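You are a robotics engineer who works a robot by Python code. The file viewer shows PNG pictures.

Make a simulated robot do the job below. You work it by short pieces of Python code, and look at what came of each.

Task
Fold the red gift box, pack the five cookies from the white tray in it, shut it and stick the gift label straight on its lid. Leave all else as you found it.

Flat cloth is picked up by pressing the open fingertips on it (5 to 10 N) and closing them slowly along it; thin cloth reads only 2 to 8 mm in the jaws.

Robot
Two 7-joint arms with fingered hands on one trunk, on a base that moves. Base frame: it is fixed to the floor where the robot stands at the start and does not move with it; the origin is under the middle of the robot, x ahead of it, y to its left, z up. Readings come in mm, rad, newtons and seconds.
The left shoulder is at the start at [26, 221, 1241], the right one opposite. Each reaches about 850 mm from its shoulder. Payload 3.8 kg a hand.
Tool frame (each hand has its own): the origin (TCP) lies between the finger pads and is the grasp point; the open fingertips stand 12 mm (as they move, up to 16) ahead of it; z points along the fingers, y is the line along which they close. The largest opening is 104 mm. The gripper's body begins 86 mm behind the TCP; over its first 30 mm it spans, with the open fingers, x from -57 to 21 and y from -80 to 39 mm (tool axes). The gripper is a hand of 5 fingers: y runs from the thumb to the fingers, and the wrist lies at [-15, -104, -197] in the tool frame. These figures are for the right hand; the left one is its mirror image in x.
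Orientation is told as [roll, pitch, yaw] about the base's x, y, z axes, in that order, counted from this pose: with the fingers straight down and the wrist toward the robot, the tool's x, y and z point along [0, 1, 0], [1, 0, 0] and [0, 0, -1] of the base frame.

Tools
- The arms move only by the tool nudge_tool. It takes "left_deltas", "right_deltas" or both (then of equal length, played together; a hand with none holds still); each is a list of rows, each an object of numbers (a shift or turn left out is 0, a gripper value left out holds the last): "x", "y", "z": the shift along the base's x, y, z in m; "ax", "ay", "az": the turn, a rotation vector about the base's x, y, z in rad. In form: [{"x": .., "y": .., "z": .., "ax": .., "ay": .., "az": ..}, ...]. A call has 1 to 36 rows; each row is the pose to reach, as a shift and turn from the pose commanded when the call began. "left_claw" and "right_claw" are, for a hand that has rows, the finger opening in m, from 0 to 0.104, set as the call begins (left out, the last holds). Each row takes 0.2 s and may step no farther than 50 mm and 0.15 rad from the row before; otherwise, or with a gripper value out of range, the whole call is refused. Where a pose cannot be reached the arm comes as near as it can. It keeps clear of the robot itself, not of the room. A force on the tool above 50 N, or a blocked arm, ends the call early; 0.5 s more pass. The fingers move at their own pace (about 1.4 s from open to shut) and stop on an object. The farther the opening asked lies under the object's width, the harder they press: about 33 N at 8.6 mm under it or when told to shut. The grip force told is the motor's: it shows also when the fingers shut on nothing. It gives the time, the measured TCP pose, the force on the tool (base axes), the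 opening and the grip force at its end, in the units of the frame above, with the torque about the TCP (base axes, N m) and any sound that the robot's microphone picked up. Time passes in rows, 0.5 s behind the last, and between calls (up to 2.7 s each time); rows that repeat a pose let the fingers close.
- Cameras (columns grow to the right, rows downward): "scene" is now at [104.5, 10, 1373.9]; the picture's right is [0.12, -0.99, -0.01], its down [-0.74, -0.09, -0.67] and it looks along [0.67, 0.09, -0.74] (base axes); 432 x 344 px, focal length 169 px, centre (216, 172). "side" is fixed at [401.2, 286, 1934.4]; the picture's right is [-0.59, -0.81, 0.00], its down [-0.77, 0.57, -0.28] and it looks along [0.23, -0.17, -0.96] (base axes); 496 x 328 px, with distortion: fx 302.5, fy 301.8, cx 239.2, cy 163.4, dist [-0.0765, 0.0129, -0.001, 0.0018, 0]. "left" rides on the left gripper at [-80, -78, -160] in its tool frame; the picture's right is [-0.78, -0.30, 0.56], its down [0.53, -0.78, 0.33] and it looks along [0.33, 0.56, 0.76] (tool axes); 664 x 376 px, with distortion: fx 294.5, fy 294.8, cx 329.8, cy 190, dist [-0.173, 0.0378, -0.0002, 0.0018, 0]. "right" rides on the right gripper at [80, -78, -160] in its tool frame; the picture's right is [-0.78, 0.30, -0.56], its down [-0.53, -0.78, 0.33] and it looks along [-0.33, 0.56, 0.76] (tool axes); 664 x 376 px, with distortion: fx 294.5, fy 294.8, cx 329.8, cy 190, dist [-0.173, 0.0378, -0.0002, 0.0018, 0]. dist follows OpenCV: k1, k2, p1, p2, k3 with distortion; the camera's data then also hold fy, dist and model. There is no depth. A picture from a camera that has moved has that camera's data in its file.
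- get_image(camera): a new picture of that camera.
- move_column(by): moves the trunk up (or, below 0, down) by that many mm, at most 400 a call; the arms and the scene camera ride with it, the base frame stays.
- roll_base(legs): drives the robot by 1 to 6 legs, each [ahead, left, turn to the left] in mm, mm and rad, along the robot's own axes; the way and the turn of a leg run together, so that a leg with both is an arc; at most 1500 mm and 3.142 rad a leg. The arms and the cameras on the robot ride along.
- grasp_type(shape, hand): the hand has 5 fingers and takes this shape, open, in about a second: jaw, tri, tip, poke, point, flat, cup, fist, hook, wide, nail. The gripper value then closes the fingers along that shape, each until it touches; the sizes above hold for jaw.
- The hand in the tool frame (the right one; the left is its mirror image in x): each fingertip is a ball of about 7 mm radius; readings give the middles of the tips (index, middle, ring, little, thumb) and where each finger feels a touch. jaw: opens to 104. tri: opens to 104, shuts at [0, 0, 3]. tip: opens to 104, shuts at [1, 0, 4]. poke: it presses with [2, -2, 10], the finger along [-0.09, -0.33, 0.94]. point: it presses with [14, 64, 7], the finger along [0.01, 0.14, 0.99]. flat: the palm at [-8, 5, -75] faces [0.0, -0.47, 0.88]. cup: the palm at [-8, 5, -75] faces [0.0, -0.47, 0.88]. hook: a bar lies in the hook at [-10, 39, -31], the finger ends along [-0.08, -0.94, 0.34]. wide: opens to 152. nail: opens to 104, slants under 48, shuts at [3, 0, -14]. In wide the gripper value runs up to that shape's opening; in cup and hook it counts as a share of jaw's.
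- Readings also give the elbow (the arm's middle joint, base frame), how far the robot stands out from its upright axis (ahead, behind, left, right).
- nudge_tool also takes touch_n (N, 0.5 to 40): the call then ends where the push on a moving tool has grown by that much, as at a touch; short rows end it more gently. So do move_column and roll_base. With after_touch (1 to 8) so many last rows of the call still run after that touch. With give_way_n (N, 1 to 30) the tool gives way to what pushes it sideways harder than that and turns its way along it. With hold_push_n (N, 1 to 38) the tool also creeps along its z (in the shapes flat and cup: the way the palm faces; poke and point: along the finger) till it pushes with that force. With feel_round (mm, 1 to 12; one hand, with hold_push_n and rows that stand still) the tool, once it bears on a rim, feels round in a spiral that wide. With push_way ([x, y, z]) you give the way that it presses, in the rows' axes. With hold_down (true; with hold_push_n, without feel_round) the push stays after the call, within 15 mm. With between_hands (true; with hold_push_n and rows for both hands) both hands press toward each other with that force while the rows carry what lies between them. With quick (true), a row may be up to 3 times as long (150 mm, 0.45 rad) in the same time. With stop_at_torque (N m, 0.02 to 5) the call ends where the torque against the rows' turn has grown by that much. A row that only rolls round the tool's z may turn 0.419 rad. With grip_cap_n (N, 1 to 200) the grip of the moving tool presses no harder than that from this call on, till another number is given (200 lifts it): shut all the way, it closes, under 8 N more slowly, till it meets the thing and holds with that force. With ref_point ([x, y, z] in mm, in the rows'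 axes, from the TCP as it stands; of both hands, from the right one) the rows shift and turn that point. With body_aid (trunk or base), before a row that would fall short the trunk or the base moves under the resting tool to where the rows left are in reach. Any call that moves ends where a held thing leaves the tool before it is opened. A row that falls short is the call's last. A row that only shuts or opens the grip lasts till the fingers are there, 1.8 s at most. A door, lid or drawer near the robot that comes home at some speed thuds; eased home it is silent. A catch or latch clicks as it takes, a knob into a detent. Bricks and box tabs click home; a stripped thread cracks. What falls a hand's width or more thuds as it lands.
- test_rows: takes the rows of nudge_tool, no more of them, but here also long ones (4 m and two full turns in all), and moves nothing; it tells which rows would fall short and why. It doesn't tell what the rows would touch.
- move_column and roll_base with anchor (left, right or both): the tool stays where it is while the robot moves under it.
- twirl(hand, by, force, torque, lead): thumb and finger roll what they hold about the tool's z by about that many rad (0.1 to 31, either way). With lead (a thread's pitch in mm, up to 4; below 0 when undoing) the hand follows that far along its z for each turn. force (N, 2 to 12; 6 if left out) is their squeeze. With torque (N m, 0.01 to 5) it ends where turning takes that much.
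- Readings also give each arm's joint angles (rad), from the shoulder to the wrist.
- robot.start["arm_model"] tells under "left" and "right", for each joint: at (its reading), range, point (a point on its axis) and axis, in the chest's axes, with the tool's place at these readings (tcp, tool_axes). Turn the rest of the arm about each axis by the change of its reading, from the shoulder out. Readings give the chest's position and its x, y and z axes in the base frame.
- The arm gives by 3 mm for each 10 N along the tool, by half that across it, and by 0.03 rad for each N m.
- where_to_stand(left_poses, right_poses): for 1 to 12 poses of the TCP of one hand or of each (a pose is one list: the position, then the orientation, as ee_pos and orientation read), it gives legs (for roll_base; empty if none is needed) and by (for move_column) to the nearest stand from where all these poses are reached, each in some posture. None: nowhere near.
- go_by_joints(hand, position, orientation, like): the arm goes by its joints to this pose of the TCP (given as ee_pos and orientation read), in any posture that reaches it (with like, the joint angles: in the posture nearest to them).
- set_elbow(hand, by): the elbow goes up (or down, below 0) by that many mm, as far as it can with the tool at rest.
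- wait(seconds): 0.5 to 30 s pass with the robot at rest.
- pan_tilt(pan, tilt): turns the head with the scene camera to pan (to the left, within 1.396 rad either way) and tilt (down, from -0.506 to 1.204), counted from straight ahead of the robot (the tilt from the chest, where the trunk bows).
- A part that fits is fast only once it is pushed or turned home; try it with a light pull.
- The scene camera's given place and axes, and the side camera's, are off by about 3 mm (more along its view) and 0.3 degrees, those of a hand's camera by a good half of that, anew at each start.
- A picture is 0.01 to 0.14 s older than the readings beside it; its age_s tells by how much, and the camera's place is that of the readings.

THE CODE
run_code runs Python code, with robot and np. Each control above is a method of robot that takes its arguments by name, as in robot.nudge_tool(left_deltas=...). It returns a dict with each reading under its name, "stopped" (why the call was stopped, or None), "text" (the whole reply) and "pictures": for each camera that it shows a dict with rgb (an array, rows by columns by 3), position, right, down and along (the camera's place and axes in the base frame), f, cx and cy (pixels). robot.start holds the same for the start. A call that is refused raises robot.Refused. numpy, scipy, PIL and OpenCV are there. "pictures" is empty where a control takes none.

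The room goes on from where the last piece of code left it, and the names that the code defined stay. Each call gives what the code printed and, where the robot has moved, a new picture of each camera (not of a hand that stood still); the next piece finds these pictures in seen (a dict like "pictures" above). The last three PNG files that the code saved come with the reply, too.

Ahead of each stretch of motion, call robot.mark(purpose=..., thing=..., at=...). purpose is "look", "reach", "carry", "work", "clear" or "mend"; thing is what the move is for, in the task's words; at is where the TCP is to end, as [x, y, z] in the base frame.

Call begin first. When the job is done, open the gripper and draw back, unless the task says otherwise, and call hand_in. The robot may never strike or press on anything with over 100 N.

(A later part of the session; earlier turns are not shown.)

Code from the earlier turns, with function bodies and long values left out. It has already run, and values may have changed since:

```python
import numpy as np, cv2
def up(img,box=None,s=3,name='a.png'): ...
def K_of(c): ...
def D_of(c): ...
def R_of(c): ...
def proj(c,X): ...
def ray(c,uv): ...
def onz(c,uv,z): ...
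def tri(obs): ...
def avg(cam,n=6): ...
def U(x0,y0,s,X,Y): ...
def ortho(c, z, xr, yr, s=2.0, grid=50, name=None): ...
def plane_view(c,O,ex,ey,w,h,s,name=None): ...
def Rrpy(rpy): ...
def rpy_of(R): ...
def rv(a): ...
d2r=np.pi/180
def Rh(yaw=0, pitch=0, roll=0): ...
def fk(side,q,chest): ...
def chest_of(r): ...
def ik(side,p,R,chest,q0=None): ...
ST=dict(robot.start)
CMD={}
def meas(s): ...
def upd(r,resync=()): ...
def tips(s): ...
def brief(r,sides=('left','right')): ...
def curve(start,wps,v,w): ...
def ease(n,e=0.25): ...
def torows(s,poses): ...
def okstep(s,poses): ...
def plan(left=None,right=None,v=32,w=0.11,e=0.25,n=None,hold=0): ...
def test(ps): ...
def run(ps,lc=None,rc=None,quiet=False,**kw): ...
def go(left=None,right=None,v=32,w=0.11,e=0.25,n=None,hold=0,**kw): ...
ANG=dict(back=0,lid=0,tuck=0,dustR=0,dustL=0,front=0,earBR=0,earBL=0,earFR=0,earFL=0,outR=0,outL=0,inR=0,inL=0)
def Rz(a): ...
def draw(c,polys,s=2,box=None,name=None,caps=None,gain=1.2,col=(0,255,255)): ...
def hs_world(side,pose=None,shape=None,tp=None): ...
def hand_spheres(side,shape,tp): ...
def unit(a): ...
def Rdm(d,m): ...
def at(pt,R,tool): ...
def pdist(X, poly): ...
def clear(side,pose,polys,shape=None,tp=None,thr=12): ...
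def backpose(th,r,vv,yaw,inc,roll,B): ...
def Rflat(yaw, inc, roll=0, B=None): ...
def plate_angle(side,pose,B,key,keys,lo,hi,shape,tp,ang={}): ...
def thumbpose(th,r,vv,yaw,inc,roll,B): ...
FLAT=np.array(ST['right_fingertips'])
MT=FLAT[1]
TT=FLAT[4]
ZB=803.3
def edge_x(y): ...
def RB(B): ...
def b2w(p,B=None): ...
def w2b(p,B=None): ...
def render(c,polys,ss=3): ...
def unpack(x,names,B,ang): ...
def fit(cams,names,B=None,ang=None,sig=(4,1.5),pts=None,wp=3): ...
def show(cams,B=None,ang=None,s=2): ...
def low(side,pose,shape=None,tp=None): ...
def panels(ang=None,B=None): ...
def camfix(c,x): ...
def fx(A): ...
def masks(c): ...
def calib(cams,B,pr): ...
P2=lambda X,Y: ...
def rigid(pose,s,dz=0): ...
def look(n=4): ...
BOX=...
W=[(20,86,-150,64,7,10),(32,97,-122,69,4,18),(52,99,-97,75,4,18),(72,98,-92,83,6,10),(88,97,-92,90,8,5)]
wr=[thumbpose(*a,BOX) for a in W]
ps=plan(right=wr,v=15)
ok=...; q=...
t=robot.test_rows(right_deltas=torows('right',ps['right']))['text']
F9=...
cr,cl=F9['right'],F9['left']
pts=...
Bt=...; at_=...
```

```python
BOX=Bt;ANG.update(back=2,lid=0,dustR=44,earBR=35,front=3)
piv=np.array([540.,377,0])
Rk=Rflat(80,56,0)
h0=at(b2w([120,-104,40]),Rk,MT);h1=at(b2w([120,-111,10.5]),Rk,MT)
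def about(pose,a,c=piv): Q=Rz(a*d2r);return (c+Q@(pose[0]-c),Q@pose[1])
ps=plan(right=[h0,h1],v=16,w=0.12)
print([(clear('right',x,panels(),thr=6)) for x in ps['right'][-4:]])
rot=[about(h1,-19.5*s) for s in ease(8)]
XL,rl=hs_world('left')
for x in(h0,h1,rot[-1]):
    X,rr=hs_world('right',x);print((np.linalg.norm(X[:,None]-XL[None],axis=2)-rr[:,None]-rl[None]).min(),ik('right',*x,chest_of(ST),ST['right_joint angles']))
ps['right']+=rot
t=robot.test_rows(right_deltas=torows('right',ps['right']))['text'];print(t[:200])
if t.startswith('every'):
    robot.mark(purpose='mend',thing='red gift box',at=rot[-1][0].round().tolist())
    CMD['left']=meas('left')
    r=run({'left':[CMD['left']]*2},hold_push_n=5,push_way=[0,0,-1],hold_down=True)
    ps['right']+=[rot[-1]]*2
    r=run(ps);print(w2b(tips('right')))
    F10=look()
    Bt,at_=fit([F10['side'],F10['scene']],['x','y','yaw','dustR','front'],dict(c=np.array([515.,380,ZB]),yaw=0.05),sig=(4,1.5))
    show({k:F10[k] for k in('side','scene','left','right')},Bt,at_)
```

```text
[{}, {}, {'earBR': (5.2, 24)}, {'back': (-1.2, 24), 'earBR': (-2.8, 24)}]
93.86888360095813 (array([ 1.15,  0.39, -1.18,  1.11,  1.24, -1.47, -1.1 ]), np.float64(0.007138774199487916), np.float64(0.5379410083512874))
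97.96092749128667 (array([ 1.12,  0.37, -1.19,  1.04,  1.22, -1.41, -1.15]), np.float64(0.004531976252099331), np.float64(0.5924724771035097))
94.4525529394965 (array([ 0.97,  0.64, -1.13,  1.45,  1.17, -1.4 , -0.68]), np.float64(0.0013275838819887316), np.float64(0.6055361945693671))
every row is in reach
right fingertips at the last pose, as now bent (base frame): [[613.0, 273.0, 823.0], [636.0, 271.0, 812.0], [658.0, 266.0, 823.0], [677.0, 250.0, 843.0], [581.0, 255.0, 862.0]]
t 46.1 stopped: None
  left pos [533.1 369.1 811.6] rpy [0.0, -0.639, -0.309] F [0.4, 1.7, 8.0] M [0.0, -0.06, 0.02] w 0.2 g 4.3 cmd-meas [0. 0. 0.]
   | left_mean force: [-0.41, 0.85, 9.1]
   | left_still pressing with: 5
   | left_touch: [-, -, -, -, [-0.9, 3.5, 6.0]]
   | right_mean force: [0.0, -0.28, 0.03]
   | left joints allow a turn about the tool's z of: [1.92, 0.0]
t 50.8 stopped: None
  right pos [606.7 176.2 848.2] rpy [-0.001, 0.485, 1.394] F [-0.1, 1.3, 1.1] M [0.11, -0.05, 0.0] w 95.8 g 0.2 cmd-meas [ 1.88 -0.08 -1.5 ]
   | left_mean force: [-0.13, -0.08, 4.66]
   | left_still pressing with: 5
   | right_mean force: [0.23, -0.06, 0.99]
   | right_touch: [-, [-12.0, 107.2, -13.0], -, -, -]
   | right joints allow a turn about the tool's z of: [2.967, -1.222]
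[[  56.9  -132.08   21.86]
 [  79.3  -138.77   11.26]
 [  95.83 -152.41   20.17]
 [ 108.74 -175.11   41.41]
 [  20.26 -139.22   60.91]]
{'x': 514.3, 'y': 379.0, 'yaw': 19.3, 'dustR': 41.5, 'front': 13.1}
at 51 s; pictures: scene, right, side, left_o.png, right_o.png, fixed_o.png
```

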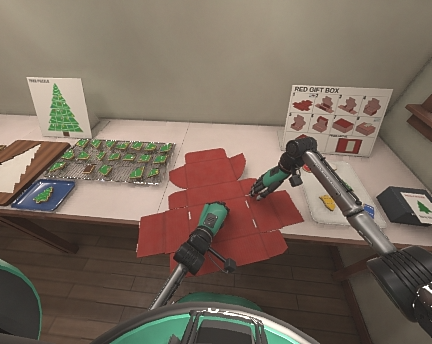

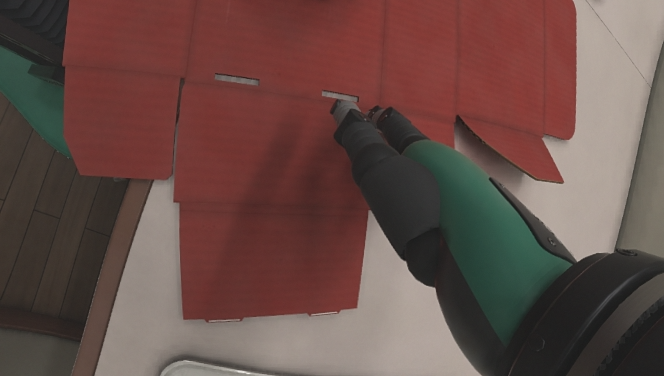

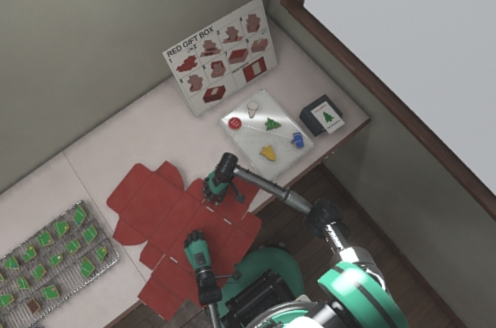

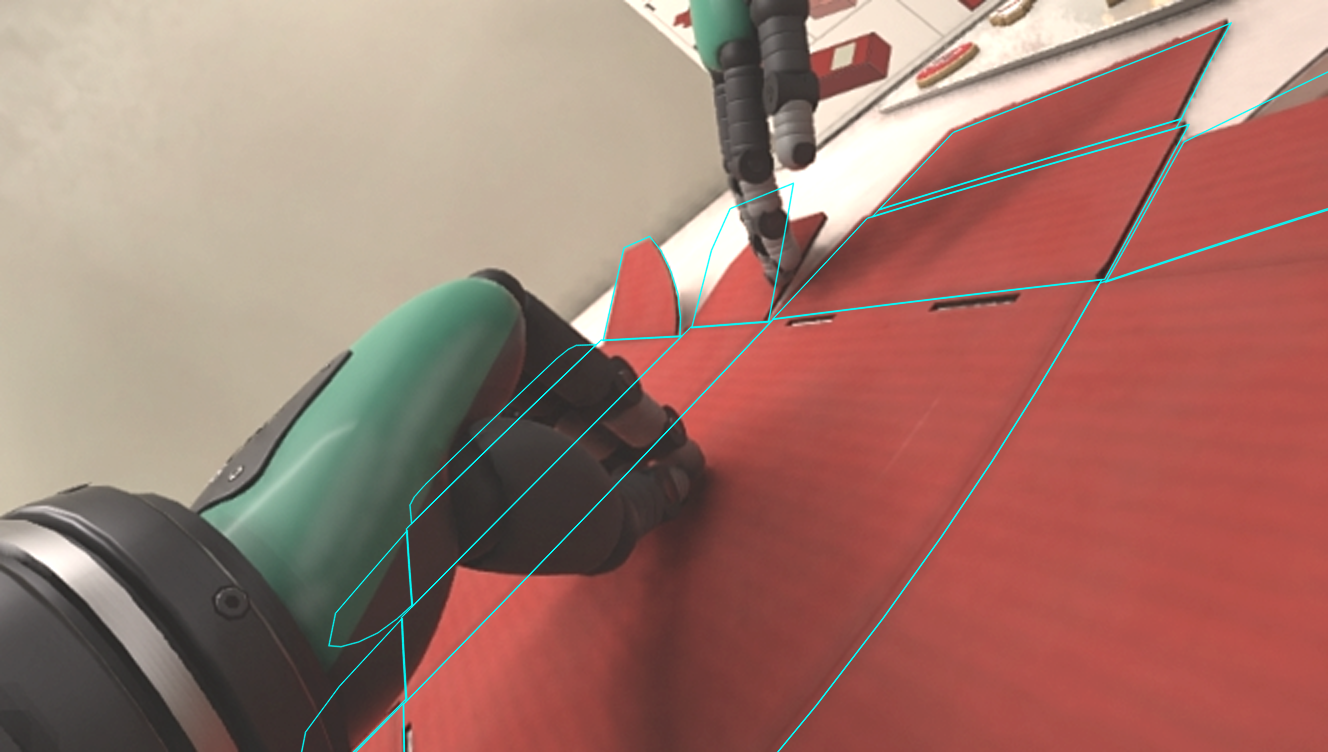

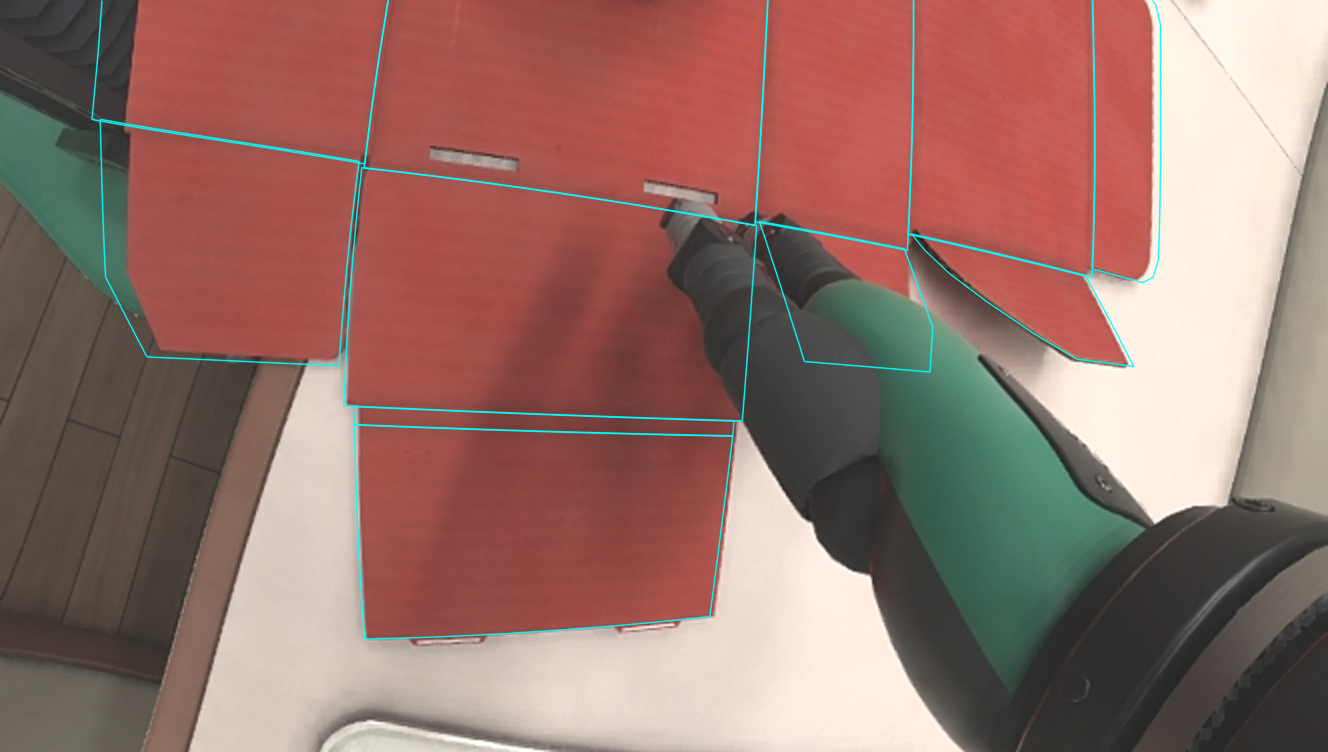

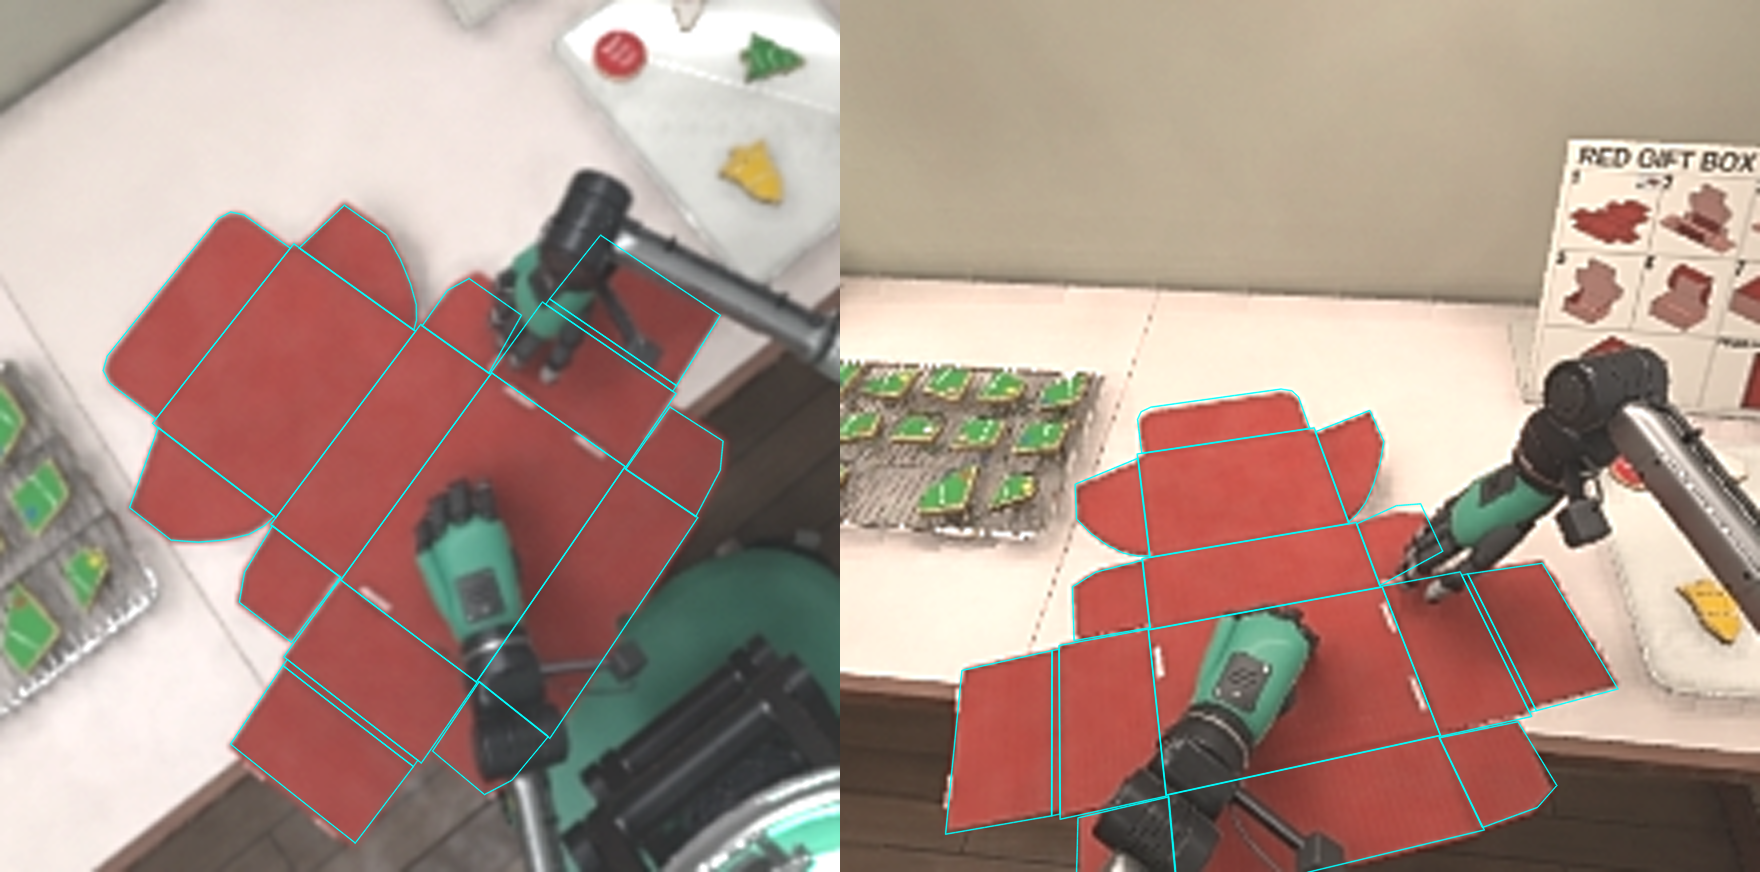

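```python
ANG.update(earBR=12,front=-2)
JLs=np.array(ST['left_fingertips']);print(JLs)
CMD['left']=meas('left');p,R=CMD['left']
Rs=Rh(-22,22)
Ls=lambda h:at([443,392,ZB+7.3+h],Rs,JLs[1])
print(w2b(Ls(0)[0]+JLs@Rs.T))
Rk=Rflat(82,56,0)
Rb=at(b2w([118,-250,11]),Rk,MT)
pr=CMD['right'][0]
ps=plan(left=[(p+[-10,1,7],R),Ls(7),Ls(1)],right=[(pr+[6,-8,24],CMD['right'][1]),(Rb[0]+[0,0,18],Rk),Rb],v=18,n=10)
ps['left']+=[Ls(-2),Ls(-4.5),Ls(-6.5),Ls(-6.5),Ls(-6.5)];ps['right']+=[Rb]*5
print([clear('right',x,panels(),thr=6) for x in ps['right']])
t=robot.test_rows(**{s+'_deltas':torows(s,ps[s]) for s in ps})['text'];print(t[:250])
if t.startswith('every'):
    robot.mark(purpose='mend',thing='red gift box',at=Ls(-6.5)[0].round().tolist())
    r=run(ps);print(tips('left'))
    F11=look()
    show({k:F11[k] for k in('side','scene','left','right')})
```

```text
[[ -6.8   7.6   5.2]
 [ 10.9   4.2   5.2]
 [ 27.9   3.3  -0.2]
 [ 43.5   3.2 -12. ]
 [  1.6   2.1   1.4]]
[[-72.74  20.78   8.57]
 [-63.44  36.16   7.3 ]
 [-54.39  50.83  11.97]
 [-47.5   65.54  22.87]
 [-72.11  31.39  10.04]]
[{}, {}, {}, {}, {}, {}, {}, {}, {}, {}, {}, {}, {}, {}, {}]
every row is in reach
left fingertips at the last pose, as now bent (base frame): [[438.0, 373.0, 803.0], [442.0, 391.0, 802.0], [445.0, 407.0, 806.0], [448.0, 422.0, 817.0], [435.0, 383.0, 805.0]]
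right fingertips at the last pose, as now bent (base
t 54.1 stopped: None
  left pos [432.8 382.4 807.9] rpy [0.004, -0.386, -0.387] F [0.8, 0.1, 5.8] M [0.05, -0.08, 0.01] w 0.2 g 8.5 cmd-meas [ 0.7   1.68 -0.55]
  right pos [718.7  78.3 848.7] rpy [0.004, 0.487, 1.766] F [0.6, 1.1, 0.7] M [0.0, 0.01, 0.01] w 95.8 g 0.2 cmd-meas [ 0.5   0.64 -1.5 ]
   | left_mean force: [-0.26, -0.49, 4.65]
   | left_touch: [-, [11.3, 1.7, 7.1], -, -, -]
   | right_mean force: [-0.18, 0.13, -0.72]
   | left joints allow a turn about the tool's z of: [5.236, 0.0]
   | right joints allow a turn about the tool's z of: [3.316, -0.175]
[[438.01 373.93 805.95]
 [440.44 390.86 805.53]
 [444.6  406.96 809.12]
 [450.54 421.66 821.48]
 [434.56 383.52 807.32]]
at 54 s; pictures: scene, right, left, side, left_o.png, right_o.png, fixed_o.png
```

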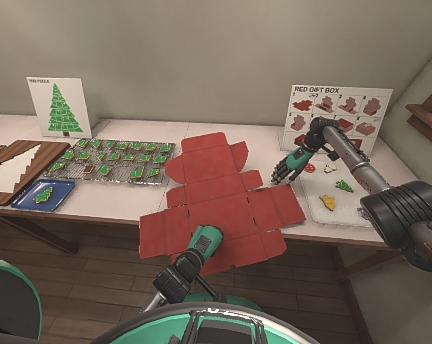

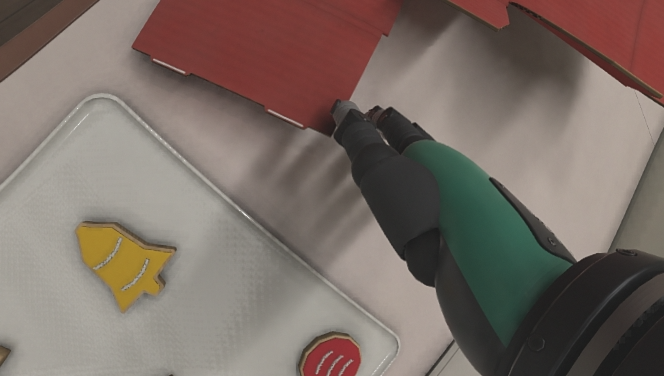

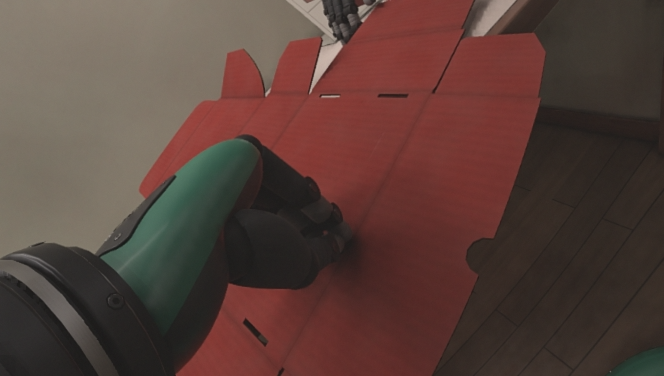

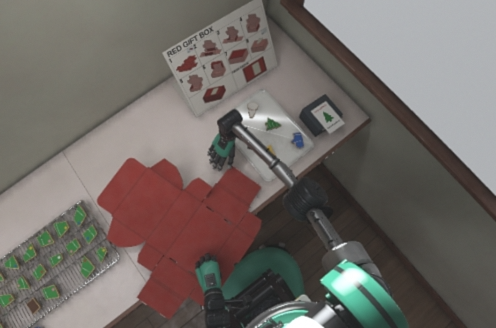

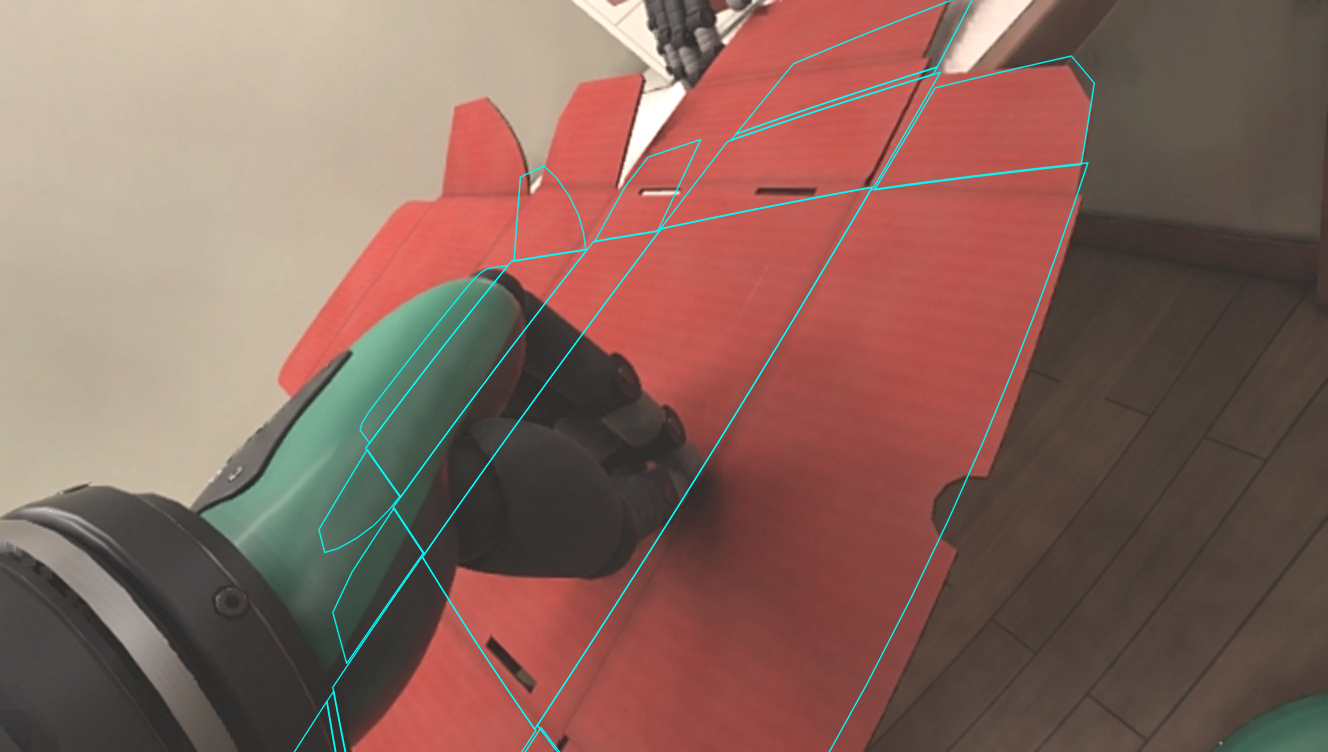

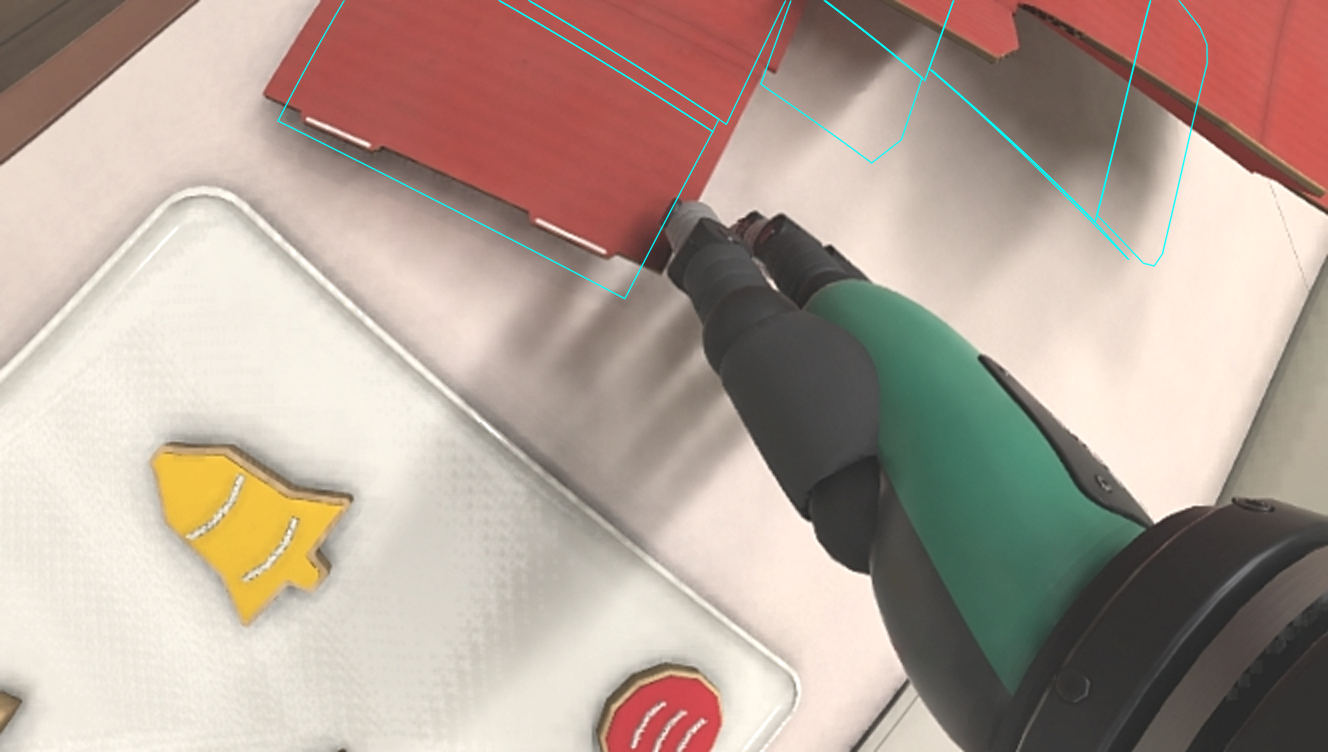

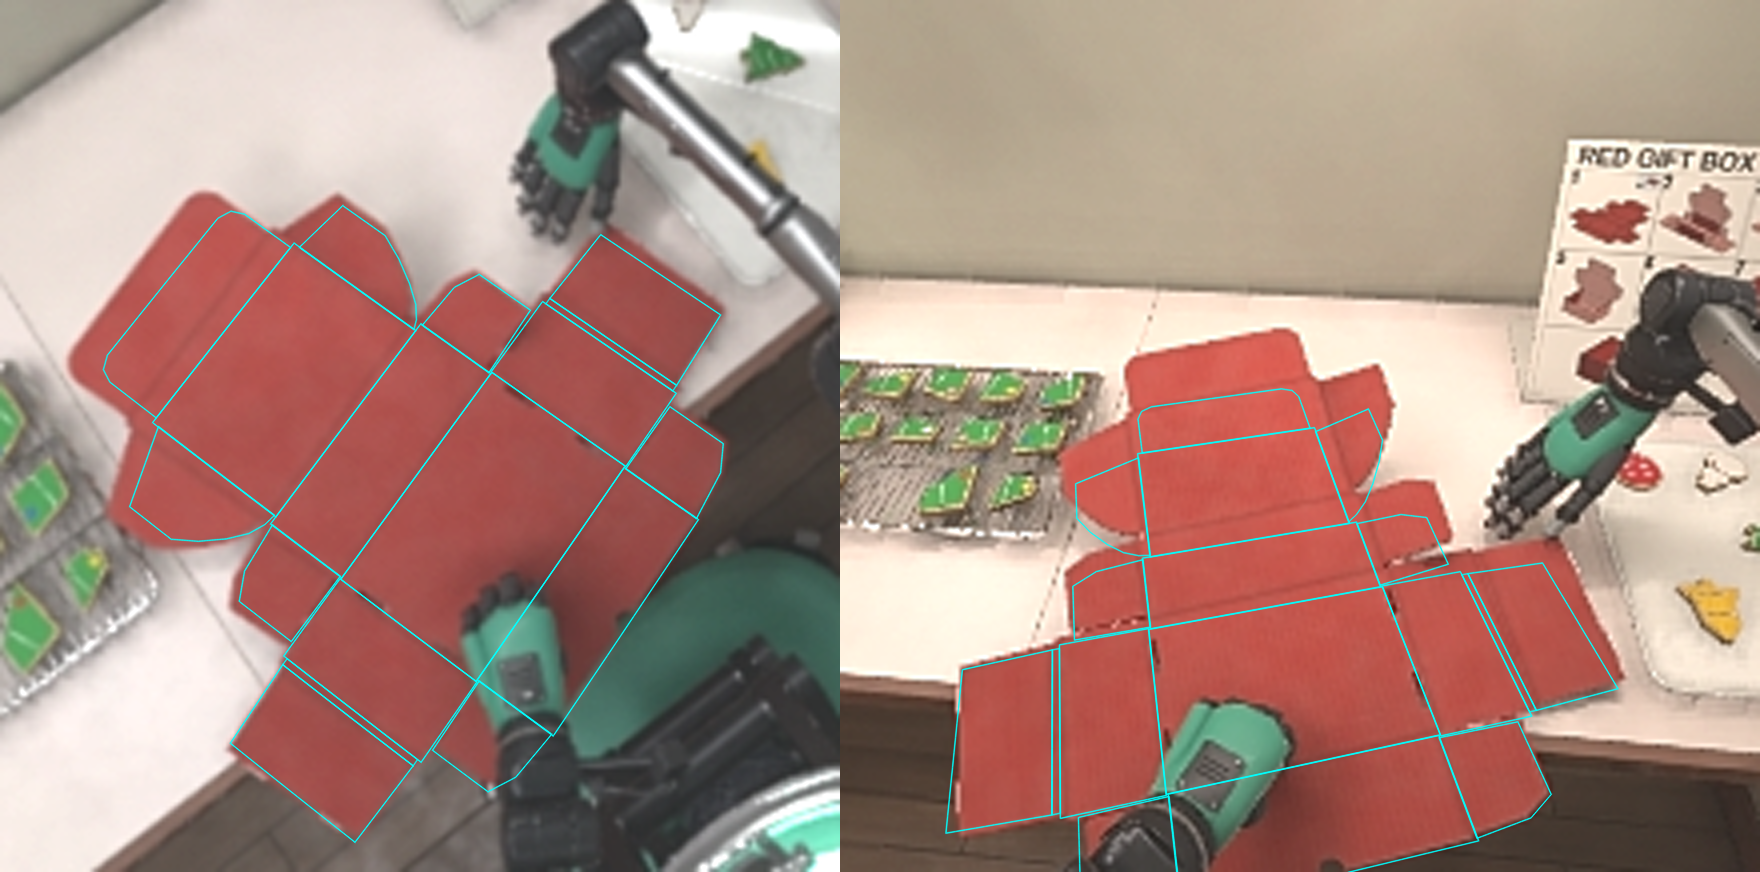

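```python
cr,cl=F11['right'],F11['left']
pts=[(cr,'inR',1,P2(264,94)),(cr,'inR',2,P2(662,271)),(cr,'outR',2,P2(778,70)),(cr,'earBR',2,P2(998,57)),
(cl,'base',0,P2(868,186)),(cl,'base',1,P2(620,187)),(cl,'earBR',2,P2(580,82)),(cl,'earBR',1,P2(643,74)),(cl,'dustR',5,P2(488,97)),(cl,'dustR',6,P2(455,107)),(cl,'front',2,P2(1081,197)),(cl,'earFR',2,P2(1068,65))]
Bt,at_=fit([F11['side'],F11['scene']],['x','y','z','yaw','pitch','roll','back','lid','dustR','earBR','front','outR'],dict(c=np.array([515.,379,812]),yaw=0.33,pitch=-0.19,roll=-0.06),dict(back=0),sig=(2,),pts=pts,wp=0.3)
pl=panels(at_,Bt)
for k in('base','back','inR','outR'): print(k,pl[k].round().tolist())
print(tips('right'))
```

```text
{'x': 514.3, 'y': 379.8, 'z': 814.4, 'yaw': 19.9, 'pitch': -13.3, 'roll': -4.3, 'back': 3.3, 'lid': -3.1, 'dustR': 38.9, 'earBR': 26.6, 'front': 0.7, 'outR': 1.2}
base [[481.0, 243.0, 805.0], [623.0, 295.0, 841.0], [547.0, 516.0, 824.0], [405.0, 465.0, 788.0]]
back [[623.0, 296.0, 841.0], [699.0, 324.0, 865.0], [623.0, 543.0, 848.0], [548.0, 515.0, 824.0]]
inR [[513.0, 159.0, 814.0], [542.0, 84.0, 823.0], [672.0, 131.0, 855.0], [649.0, 208.0, 849.0]]
outR [[481.0, 243.0, 805.0], [507.0, 164.0, 813.0], [651.0, 216.0, 849.0], [624.0, 295.0, 841.0]]
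[[688.69 170.24 825.52]
 [708.61 181.32 816.96]
 [731.51 179.99 823.63]
 [756.15 171.15 844.8 ]
 [665.59 141.17 864.74]]
at 54 s; pictures: none, as the robot has not moved
```

```python
ANG.update(earBR=26,dustR=40,front=0,back=2,lid=-2)
p,R=CMD['right']
s0=(p+[-16,-4,-1],R)
ps={'right':[(p+[-7,-2,0],R),s0]+[about((s0[0]+[0,0,-2],R),-15.5*s,np.array([455.,405,0])) for s in ease(9)]}
ps['right']+=[ps['right'][-1]]
print(low('right',ps['right'][-1]));test(ps)
robot.mark(purpose='mend',thing='red gift box',at=ps['right'][-1][0].round().tolist())
r=run(ps);print(tips('right'),tips('left'))
F12=look()
Bt,at_=fit([F12['side'],F12['scene']],['x','y','yaw','pitch','roll'],dict(c=np.array([508.,366,813]),yaw=0.07,pitch=-0.23,roll=-0.01),sig=(4,1.5))
show({k:F12[k] for k in('side','scene','left','right')},Bt,at_)
```

```text
(np.float64(3.4), 24, np.float64(72.8))
rows 12
every row is in reach
right fingertips at the last pose, as now bent (base frame): [[601.0, 118.0, 822.0], [623.0, 123.0, 812.0], [646.0, 116.0, 820.0], [666.0, 101.0, 841.0], [571.0, 96.0, 860.0]]
t 57.0 stopped: None
  right pos [605.2  20.6 843.7] rpy [-0.003, 0.487, 1.492] F [1.0, 0.2, -0.2] M [-0.02, 0.0, -0.05] w 0.0 g 0.1 cmd-meas [0.77 0.02 0.5 ]
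   | right_touch: [[18.6, 78.5, -40.1], -, -, -, -]
   | right joints allow a turn about the tool's z of: [4.538, -2.094]
[[600.67 119.2  820.31]
 [623.22 122.55 812.02]
 [644.9  115.15 818.83]
 [666.13 100.05 840.14]
 [570.74  95.39 859.49]] [[437.31 374.13 804.24]
 [438.71 391.79 803.3 ]
 [443.89 407.17 807.34]
 [449.87 421.89 819.65]
 [433.86 383.72 805.61]]
{'x': 495.1, 'y': 367.2, 'yaw': 7.6, 'pitch': -17.2, 'roll': -1.7}
at 57 s; pictures: scene, right, side, left_o.png, right_o.png, fixed_o.png
```

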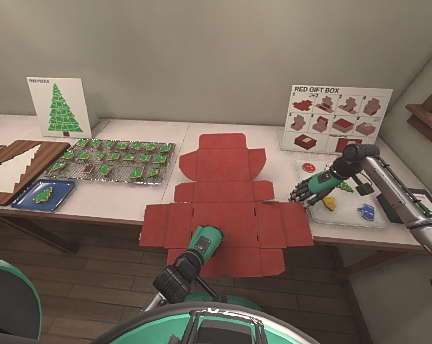

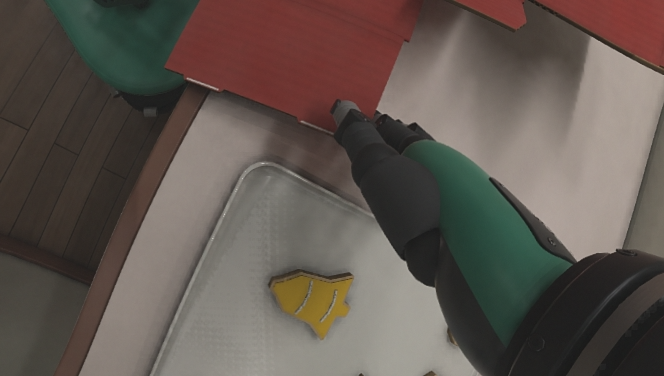

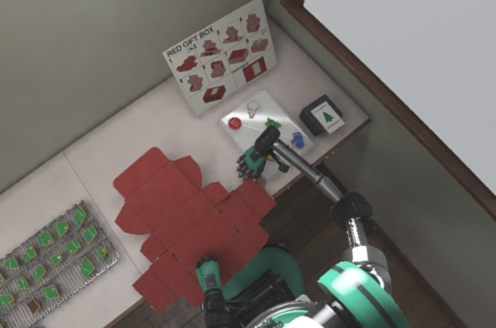

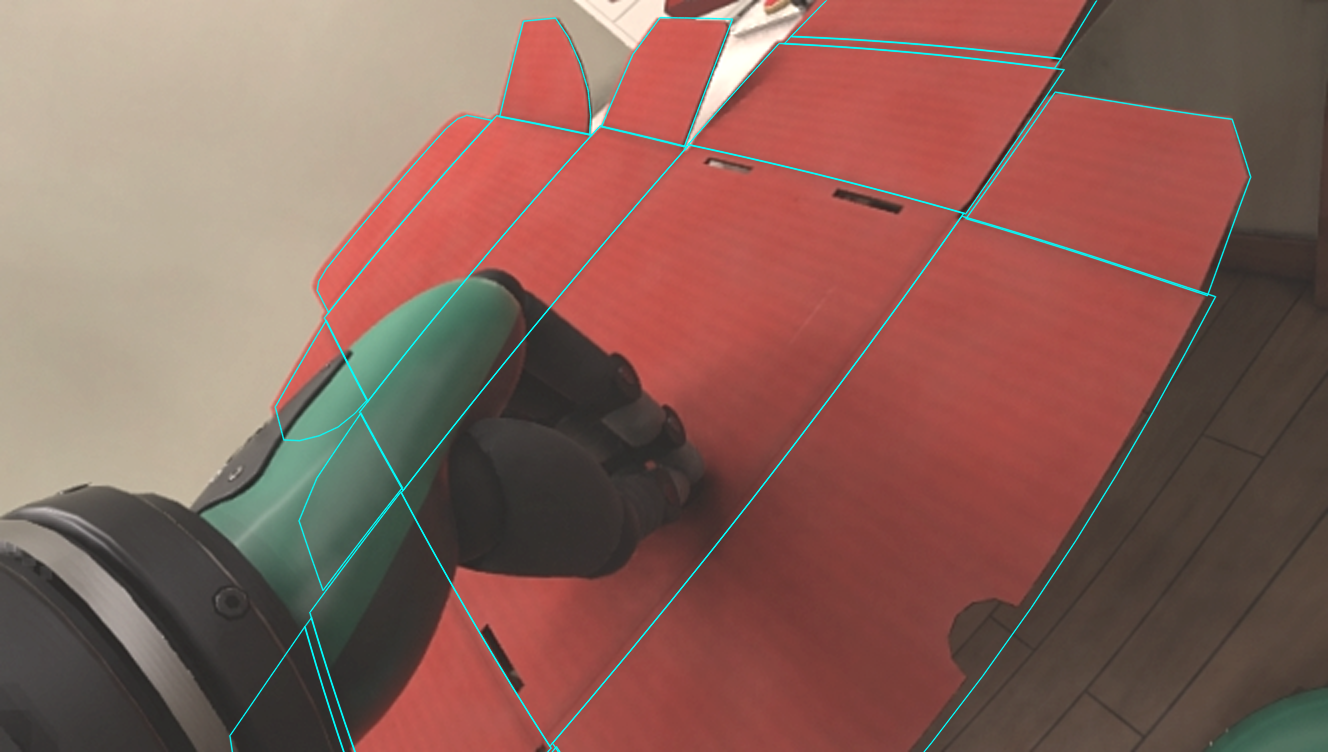

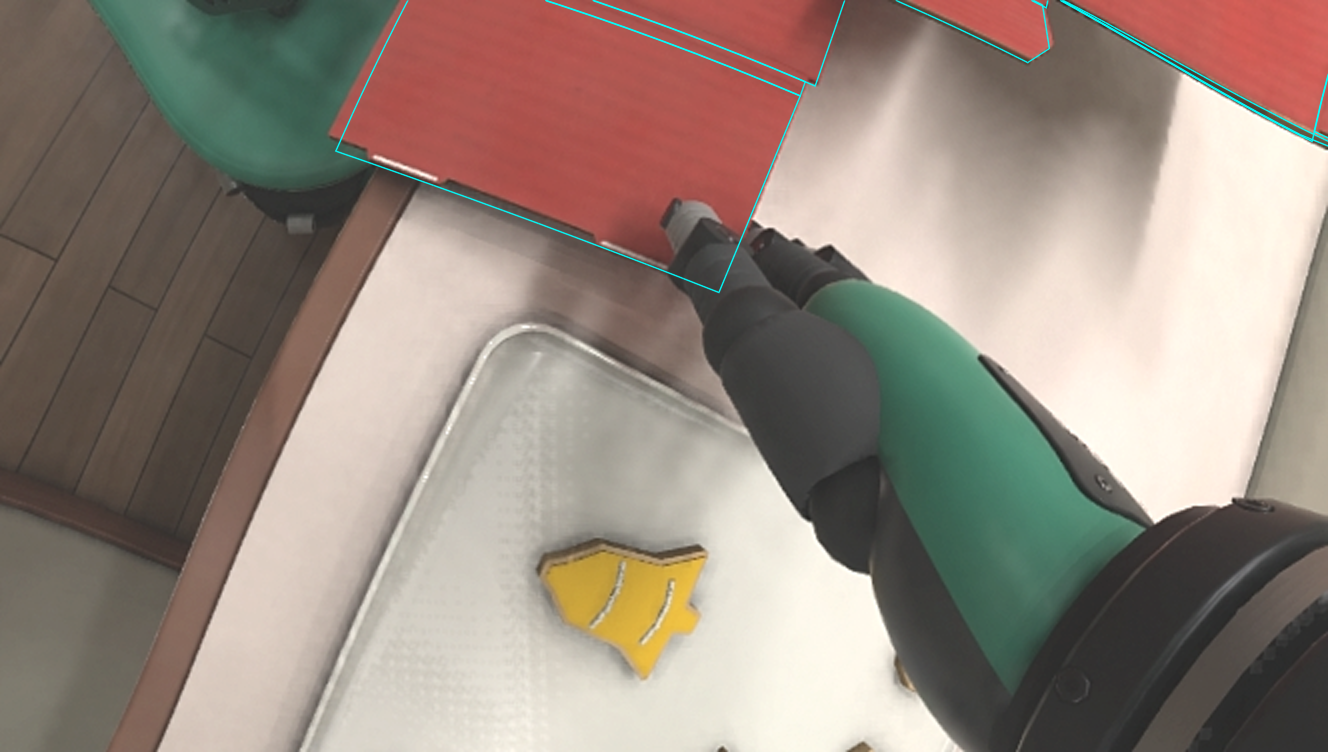

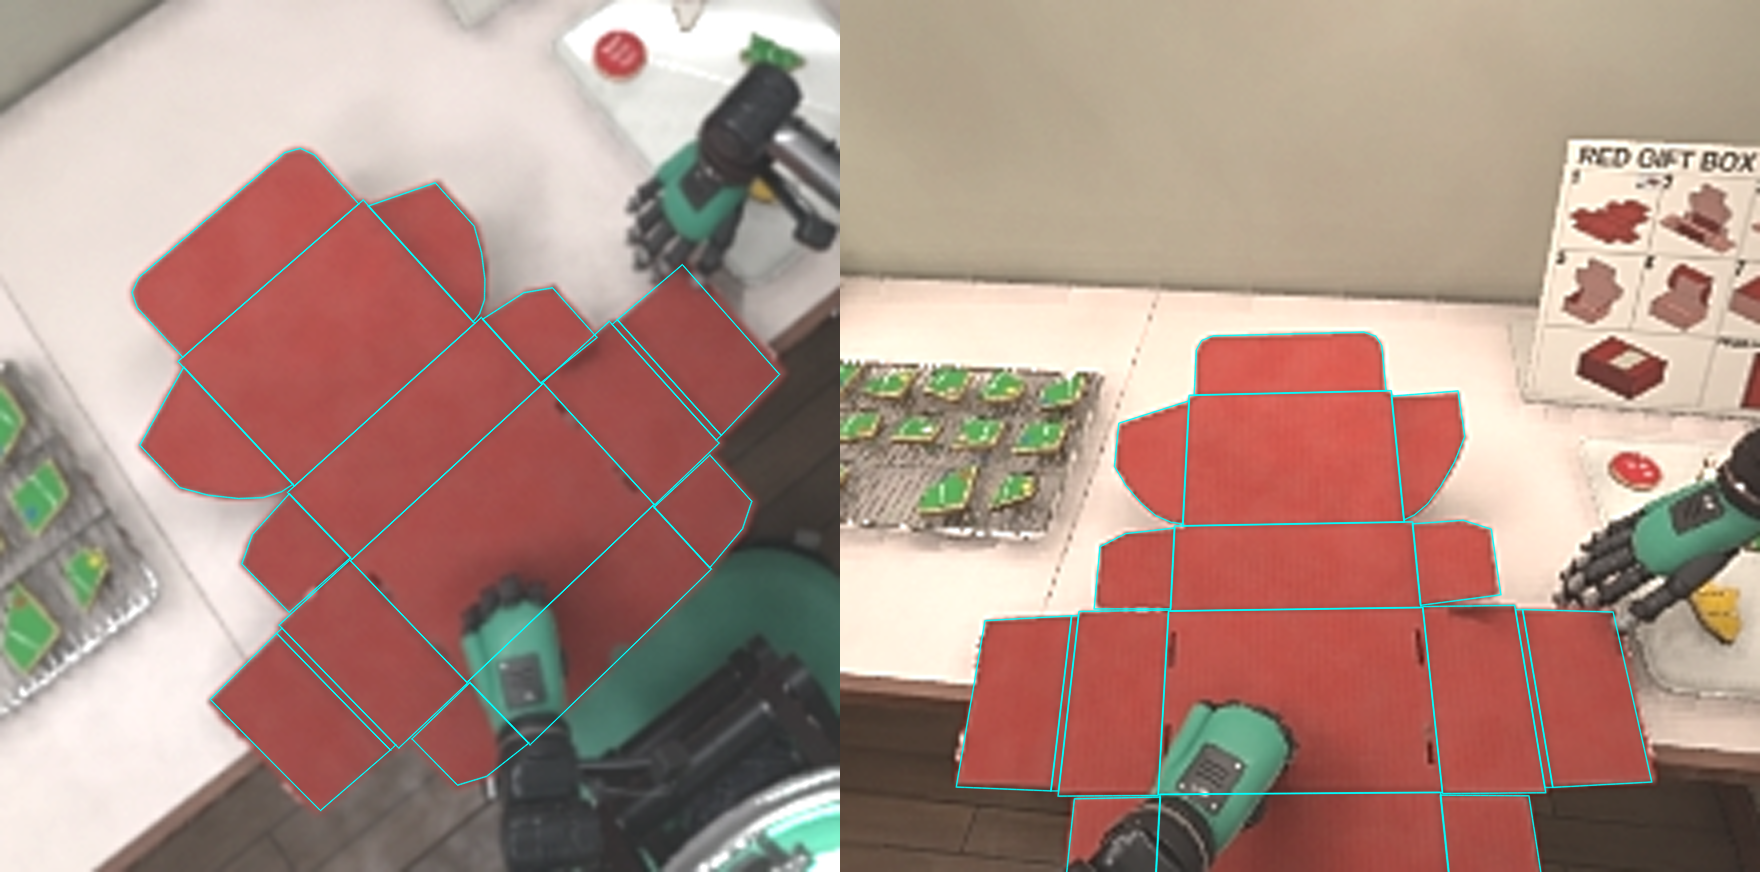

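```python
BOX=dict(c=np.array([496.,367,ZB]),yaw=7.6*d2r)
pl=panels(at_,Bt)
Rins=thumbpose(17,100,-88,65,7,10,BOX)
p,R=CMD['right']
wr=[(p+[22,4,6],R),at([700,190,830],Rflat(66,22,4),MT),at((Rins[0]+Rins[1]@MT)+[-22,-75,2],Rins[1],MT),Rins]
ps=plan(right=wr,v=24)
q=ST['right_joint angles']
for x in ps['right']:
    q,e,mg=ik('right',*x,chest_of(ST),q);print((x[0]+x[1]@MT).round(),round(mg,2),low('right',x),clear('right',x,pl,thr=10))
test(ps)
W=[(17,100,-88,65,7,10),(34,102,-86,67,5,16),(52,108,-84,73,4,16),(72,114,-82,81,6,10),(90,118,-80,88,8,5),(108,118,-80,92,10,0)]
for a in W:
    x=thumbpose(*a,BOX);q,e,mg=ik('right',*x,chest_of(ST),q);pa=plate_angle('right',x,BOX,'back',['back','lid'],0,130,'flat',FLAT)
    P_=panels(dict(back=pa[0]));print(a[0],round(mg,2),low('right',x)[0],pa,clear('right',x,{k:P_[k] for k in('earBR','dustR')},thr=20))
```

```text
[633. 124. 815.] 0.53 (np.float64(6.6), 24, np.float64(81.5)) {'inR': (6.4, 7)}
[645. 126. 817.] 0.64 (np.float64(9.4), 24, np.float64(84.3)) {}
[655. 132. 823.] 0.73 (np.float64(15.3), 24, np.float64(85.5)) {}
[665. 141. 828.] 0.77 (np.float64(19.7), 24, np.float64(94.7)) {}
[675. 153. 829.] 0.81 (np.float64(21.3), 24, np.float64(86.9)) {}
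[683. 165. 829.] 0.84 (np.float64(21.0), 24, np.float64(82.9)) {}
[691. 177. 828.] 0.85 (np.float64(20.6), 24, np.float64(72.9)) {}
[699. 189. 830.] 0.85 (np.float64(21.8), 24, np.float64(67.1)) {}
[705. 204. 828.] 0.85 (np.float64(20.3), 24, np.float64(55.5)) {}
[712. 223. 826.] 0.86 (np.float64(17.6), 24, np.float64(63.7)) {}
[718. 244. 824.] 0.82 (np.float64(15.4), 9, np.float64(52.9)) {}
[723. 264. 826.] 0.76 (np.float64(15.6), 9, np.float64(53.7)) {}
[730. 285. 826.] 0.72 (np.float64(15.2), 63, np.float64(61.6)) {}
[736. 305. 825.] 0.69 (np.float64(14.5), 63, np.float64(71.9)) {}
[740. 322. 825.] 0.66 (np.float64(14.2), 63, np.float64(71.5)) {}
[744. 334. 825.] 0.63 (np.float64(14.0), 63, None) {}
[746. 343. 825.] 0.61 (np.float64(14.0), 63, None) {}
rows 17
every row is in reach
right fingertips at the last pose, as now bent (base frame): [[722.0, 340.0, 823.0], [746.0, 344.0, 826.0], [765.0, 329.0, 830.0], [778.0, 299.0, 837.0], [681.0, 303.0, 824.0]]
17 0.61 14.0 (np.float64(23.0), 'lid', 2, array([ 196., -108.,   37.])) {'earBR': (7.7, 65), 'dustR': (-1.4, 2)}
34 0.7 42.5 (np.float64(38.0), 'lid', 2, array([ 186., -105.,   68.])) {'earBR': (8.5, 65), 'dustR': (-0.4, 2)}
52 0.74 71.6 (np.float64(54.0), 'lid', 66, array([ 149., -109.,   81.])) {'earBR': (16.5, 65), 'dustR': (-0.6, 66)}
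72 0.78 97.9 (np.float64(73.0), 'lid', 66, array([ 123., -107.,  107.])) {'dustR': (0.5, 66)}
90 0.7 108.0 (np.float64(90.0), 'lid', 69, array([ 86., -80., 118.])) {'dustR': (2.2, 66)}
108 0.68 98.7 (np.float64(108.0), 'lid', 69, array([ 49., -80., 115.])) {'dustR': (4.2, 66)}
at 57 s; pictures: scene, side
```

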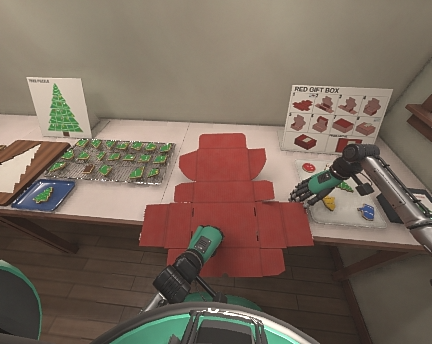

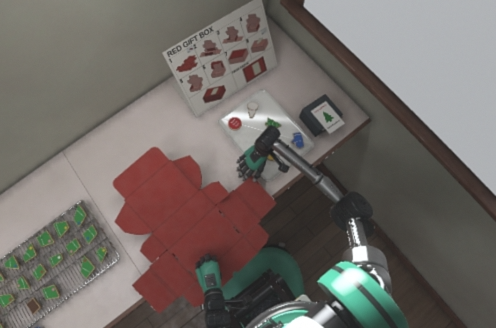

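```python
Rins=thumbpose(12,100,-88,65,7,10,BOX)
p,R=CMD['right']
wr=[(p+[22,4,6],R),at([700,190,828],Rflat(66,22,4),MT),at((Rins[0]+Rins[1]@MT)+[-22,-75,4],Rins[1],MT),Rins]
ps=plan(right=wr,v=26);print([low('right',x)[0] for x in ps['right']])
robot.mark(purpose='reach',thing='red gift box',at=Rins[0].round().tolist())
r=run(ps)
Rl=Rh(-12,32)
Lhold=lambda u,v,h:at(b2w([u,v,7.3+h]),Rl,JLs[1])
p,R=CMD['left']
ps=plan(left=[(p+[1,0,7],R,5),(p+[14,-6,22],R),Lhold(16,-28,24),Lhold(20,-30,4)],v=16)
t=robot.test_rows(left_deltas=torows('left',ps['left']))['text'];print(t[:200])
if t.startswith('every') and not r['stopped']:
    robot.mark(purpose='work',thing='red gift box',at=Lhold(20,-30,0)[0].round().tolist())
    r=run(ps)
    r=run({'left':[Lhold(20,-30,0)]*5},hold_push_n=20,push_way=[0,0,-1],hold_down=True)
    print(w2b(tips('left')),ST['left_fingertips'])
    F13=look()
    Bt,at_=fit([F13['side'],F13['scene'],F13['left']],['x','y','yaw','back','lid'],BOX,dict(back=20),sig=(3,1.5))
    show({k:F13[k] for k in('side','scene','left','right')},Bt,at_)
```

```text
[np.float64(7.0), np.float64(10.2), np.float64(16.4), np.float64(20.2), np.float64(21.1), np.float64(20.3), np.float64(19.5), np.float64(19.7), np.float64(16.1), np.float64(12.0), np.float64(9.1), np.float64(8.5), np.float64(6.8), np.float64(5.8), np.float64(5.4), np.float64(5.3)]
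t 60.6 stopped: None
  right pos [722.4 256.8 759.1] rpy [-0.181, -0.359, 1.356] F [0.0, -0.3, -0.6] M [0.01, 0.03, 0.01] w 95.8 g 0.0 cmd-meas [-0.39 -1.96  0.18]
   | right joints allow a turn about the tool's z of: [1.396, 0.0]
every row is in reach
left fingertips at the last pose, as now bent (base frame): [[517.0, 322.0, 813.0], [516.0, 340.0, 813.0], [518.0, 356.0, 815.0], [518.0, 372.0, 828.0], [512.0, 330.0, 814.0]]
t 63.8 stopped: None
  left pos [510.7 331.1 815.4] rpy [-0.001, -0.557, -0.207] F [-1.2, 0.8, 4.3] M [0.03, 0.02, 0.05] w 0.2 g 5.1 cmd-meas [ 0.65 -0.54  1.38]
   | right_touch: [[13.1, 54.8, -69.9], -, -, -, -]
   | left joints allow a turn about the tool's z of: [5.411, -0.175]
t 65.0 stopped: None
  left pos [510.4 329.2 811.7] rpy [0.002, -0.573, -0.212] F [-2.7, 2.4, 21.4] M [0.13, -0.13, 0.02] w 0.2 g 5.0 cmd-meas [0. 0. 0.]
   | left_mean force: [-3.3, 2.66, 17.46]
   | left_still pressing with: 20
   | left_touch: [-, [10.9, 2.8, 9.7], -, -, [-0.4, 3.7, 5.9]]
   | right_mean force: [1.47, -0.99, -1.52]
   | right_touch: [[13.7, 53.6, -71.7], -, -, -, -]
   | left joints allow a turn about the tool's z of: [2.094, -0.175]
[[ 15.89 -48.54   7.97]
 [ 18.79 -30.77   7.69]
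 [ 21.   -14.57   9.82]
 [ 18.91   2.3   19.31]
 [ 12.58 -39.07   9.63]] [[-6.4, 7.6, 5.4], [11.3, 4.7, 3.9], [27.3, 3.0, 0.3], [42.5, 1.7, -11.8], [1.4, 3.2, 0.6]]
{'x': 495.9, 'y': 364.2, 'yaw': 8.5, 'back': 21.6, 'lid': -0.6}
at 65 s; pictures: scene, right, left, side, left_o.png, right_o.png, fixed_o.png
```

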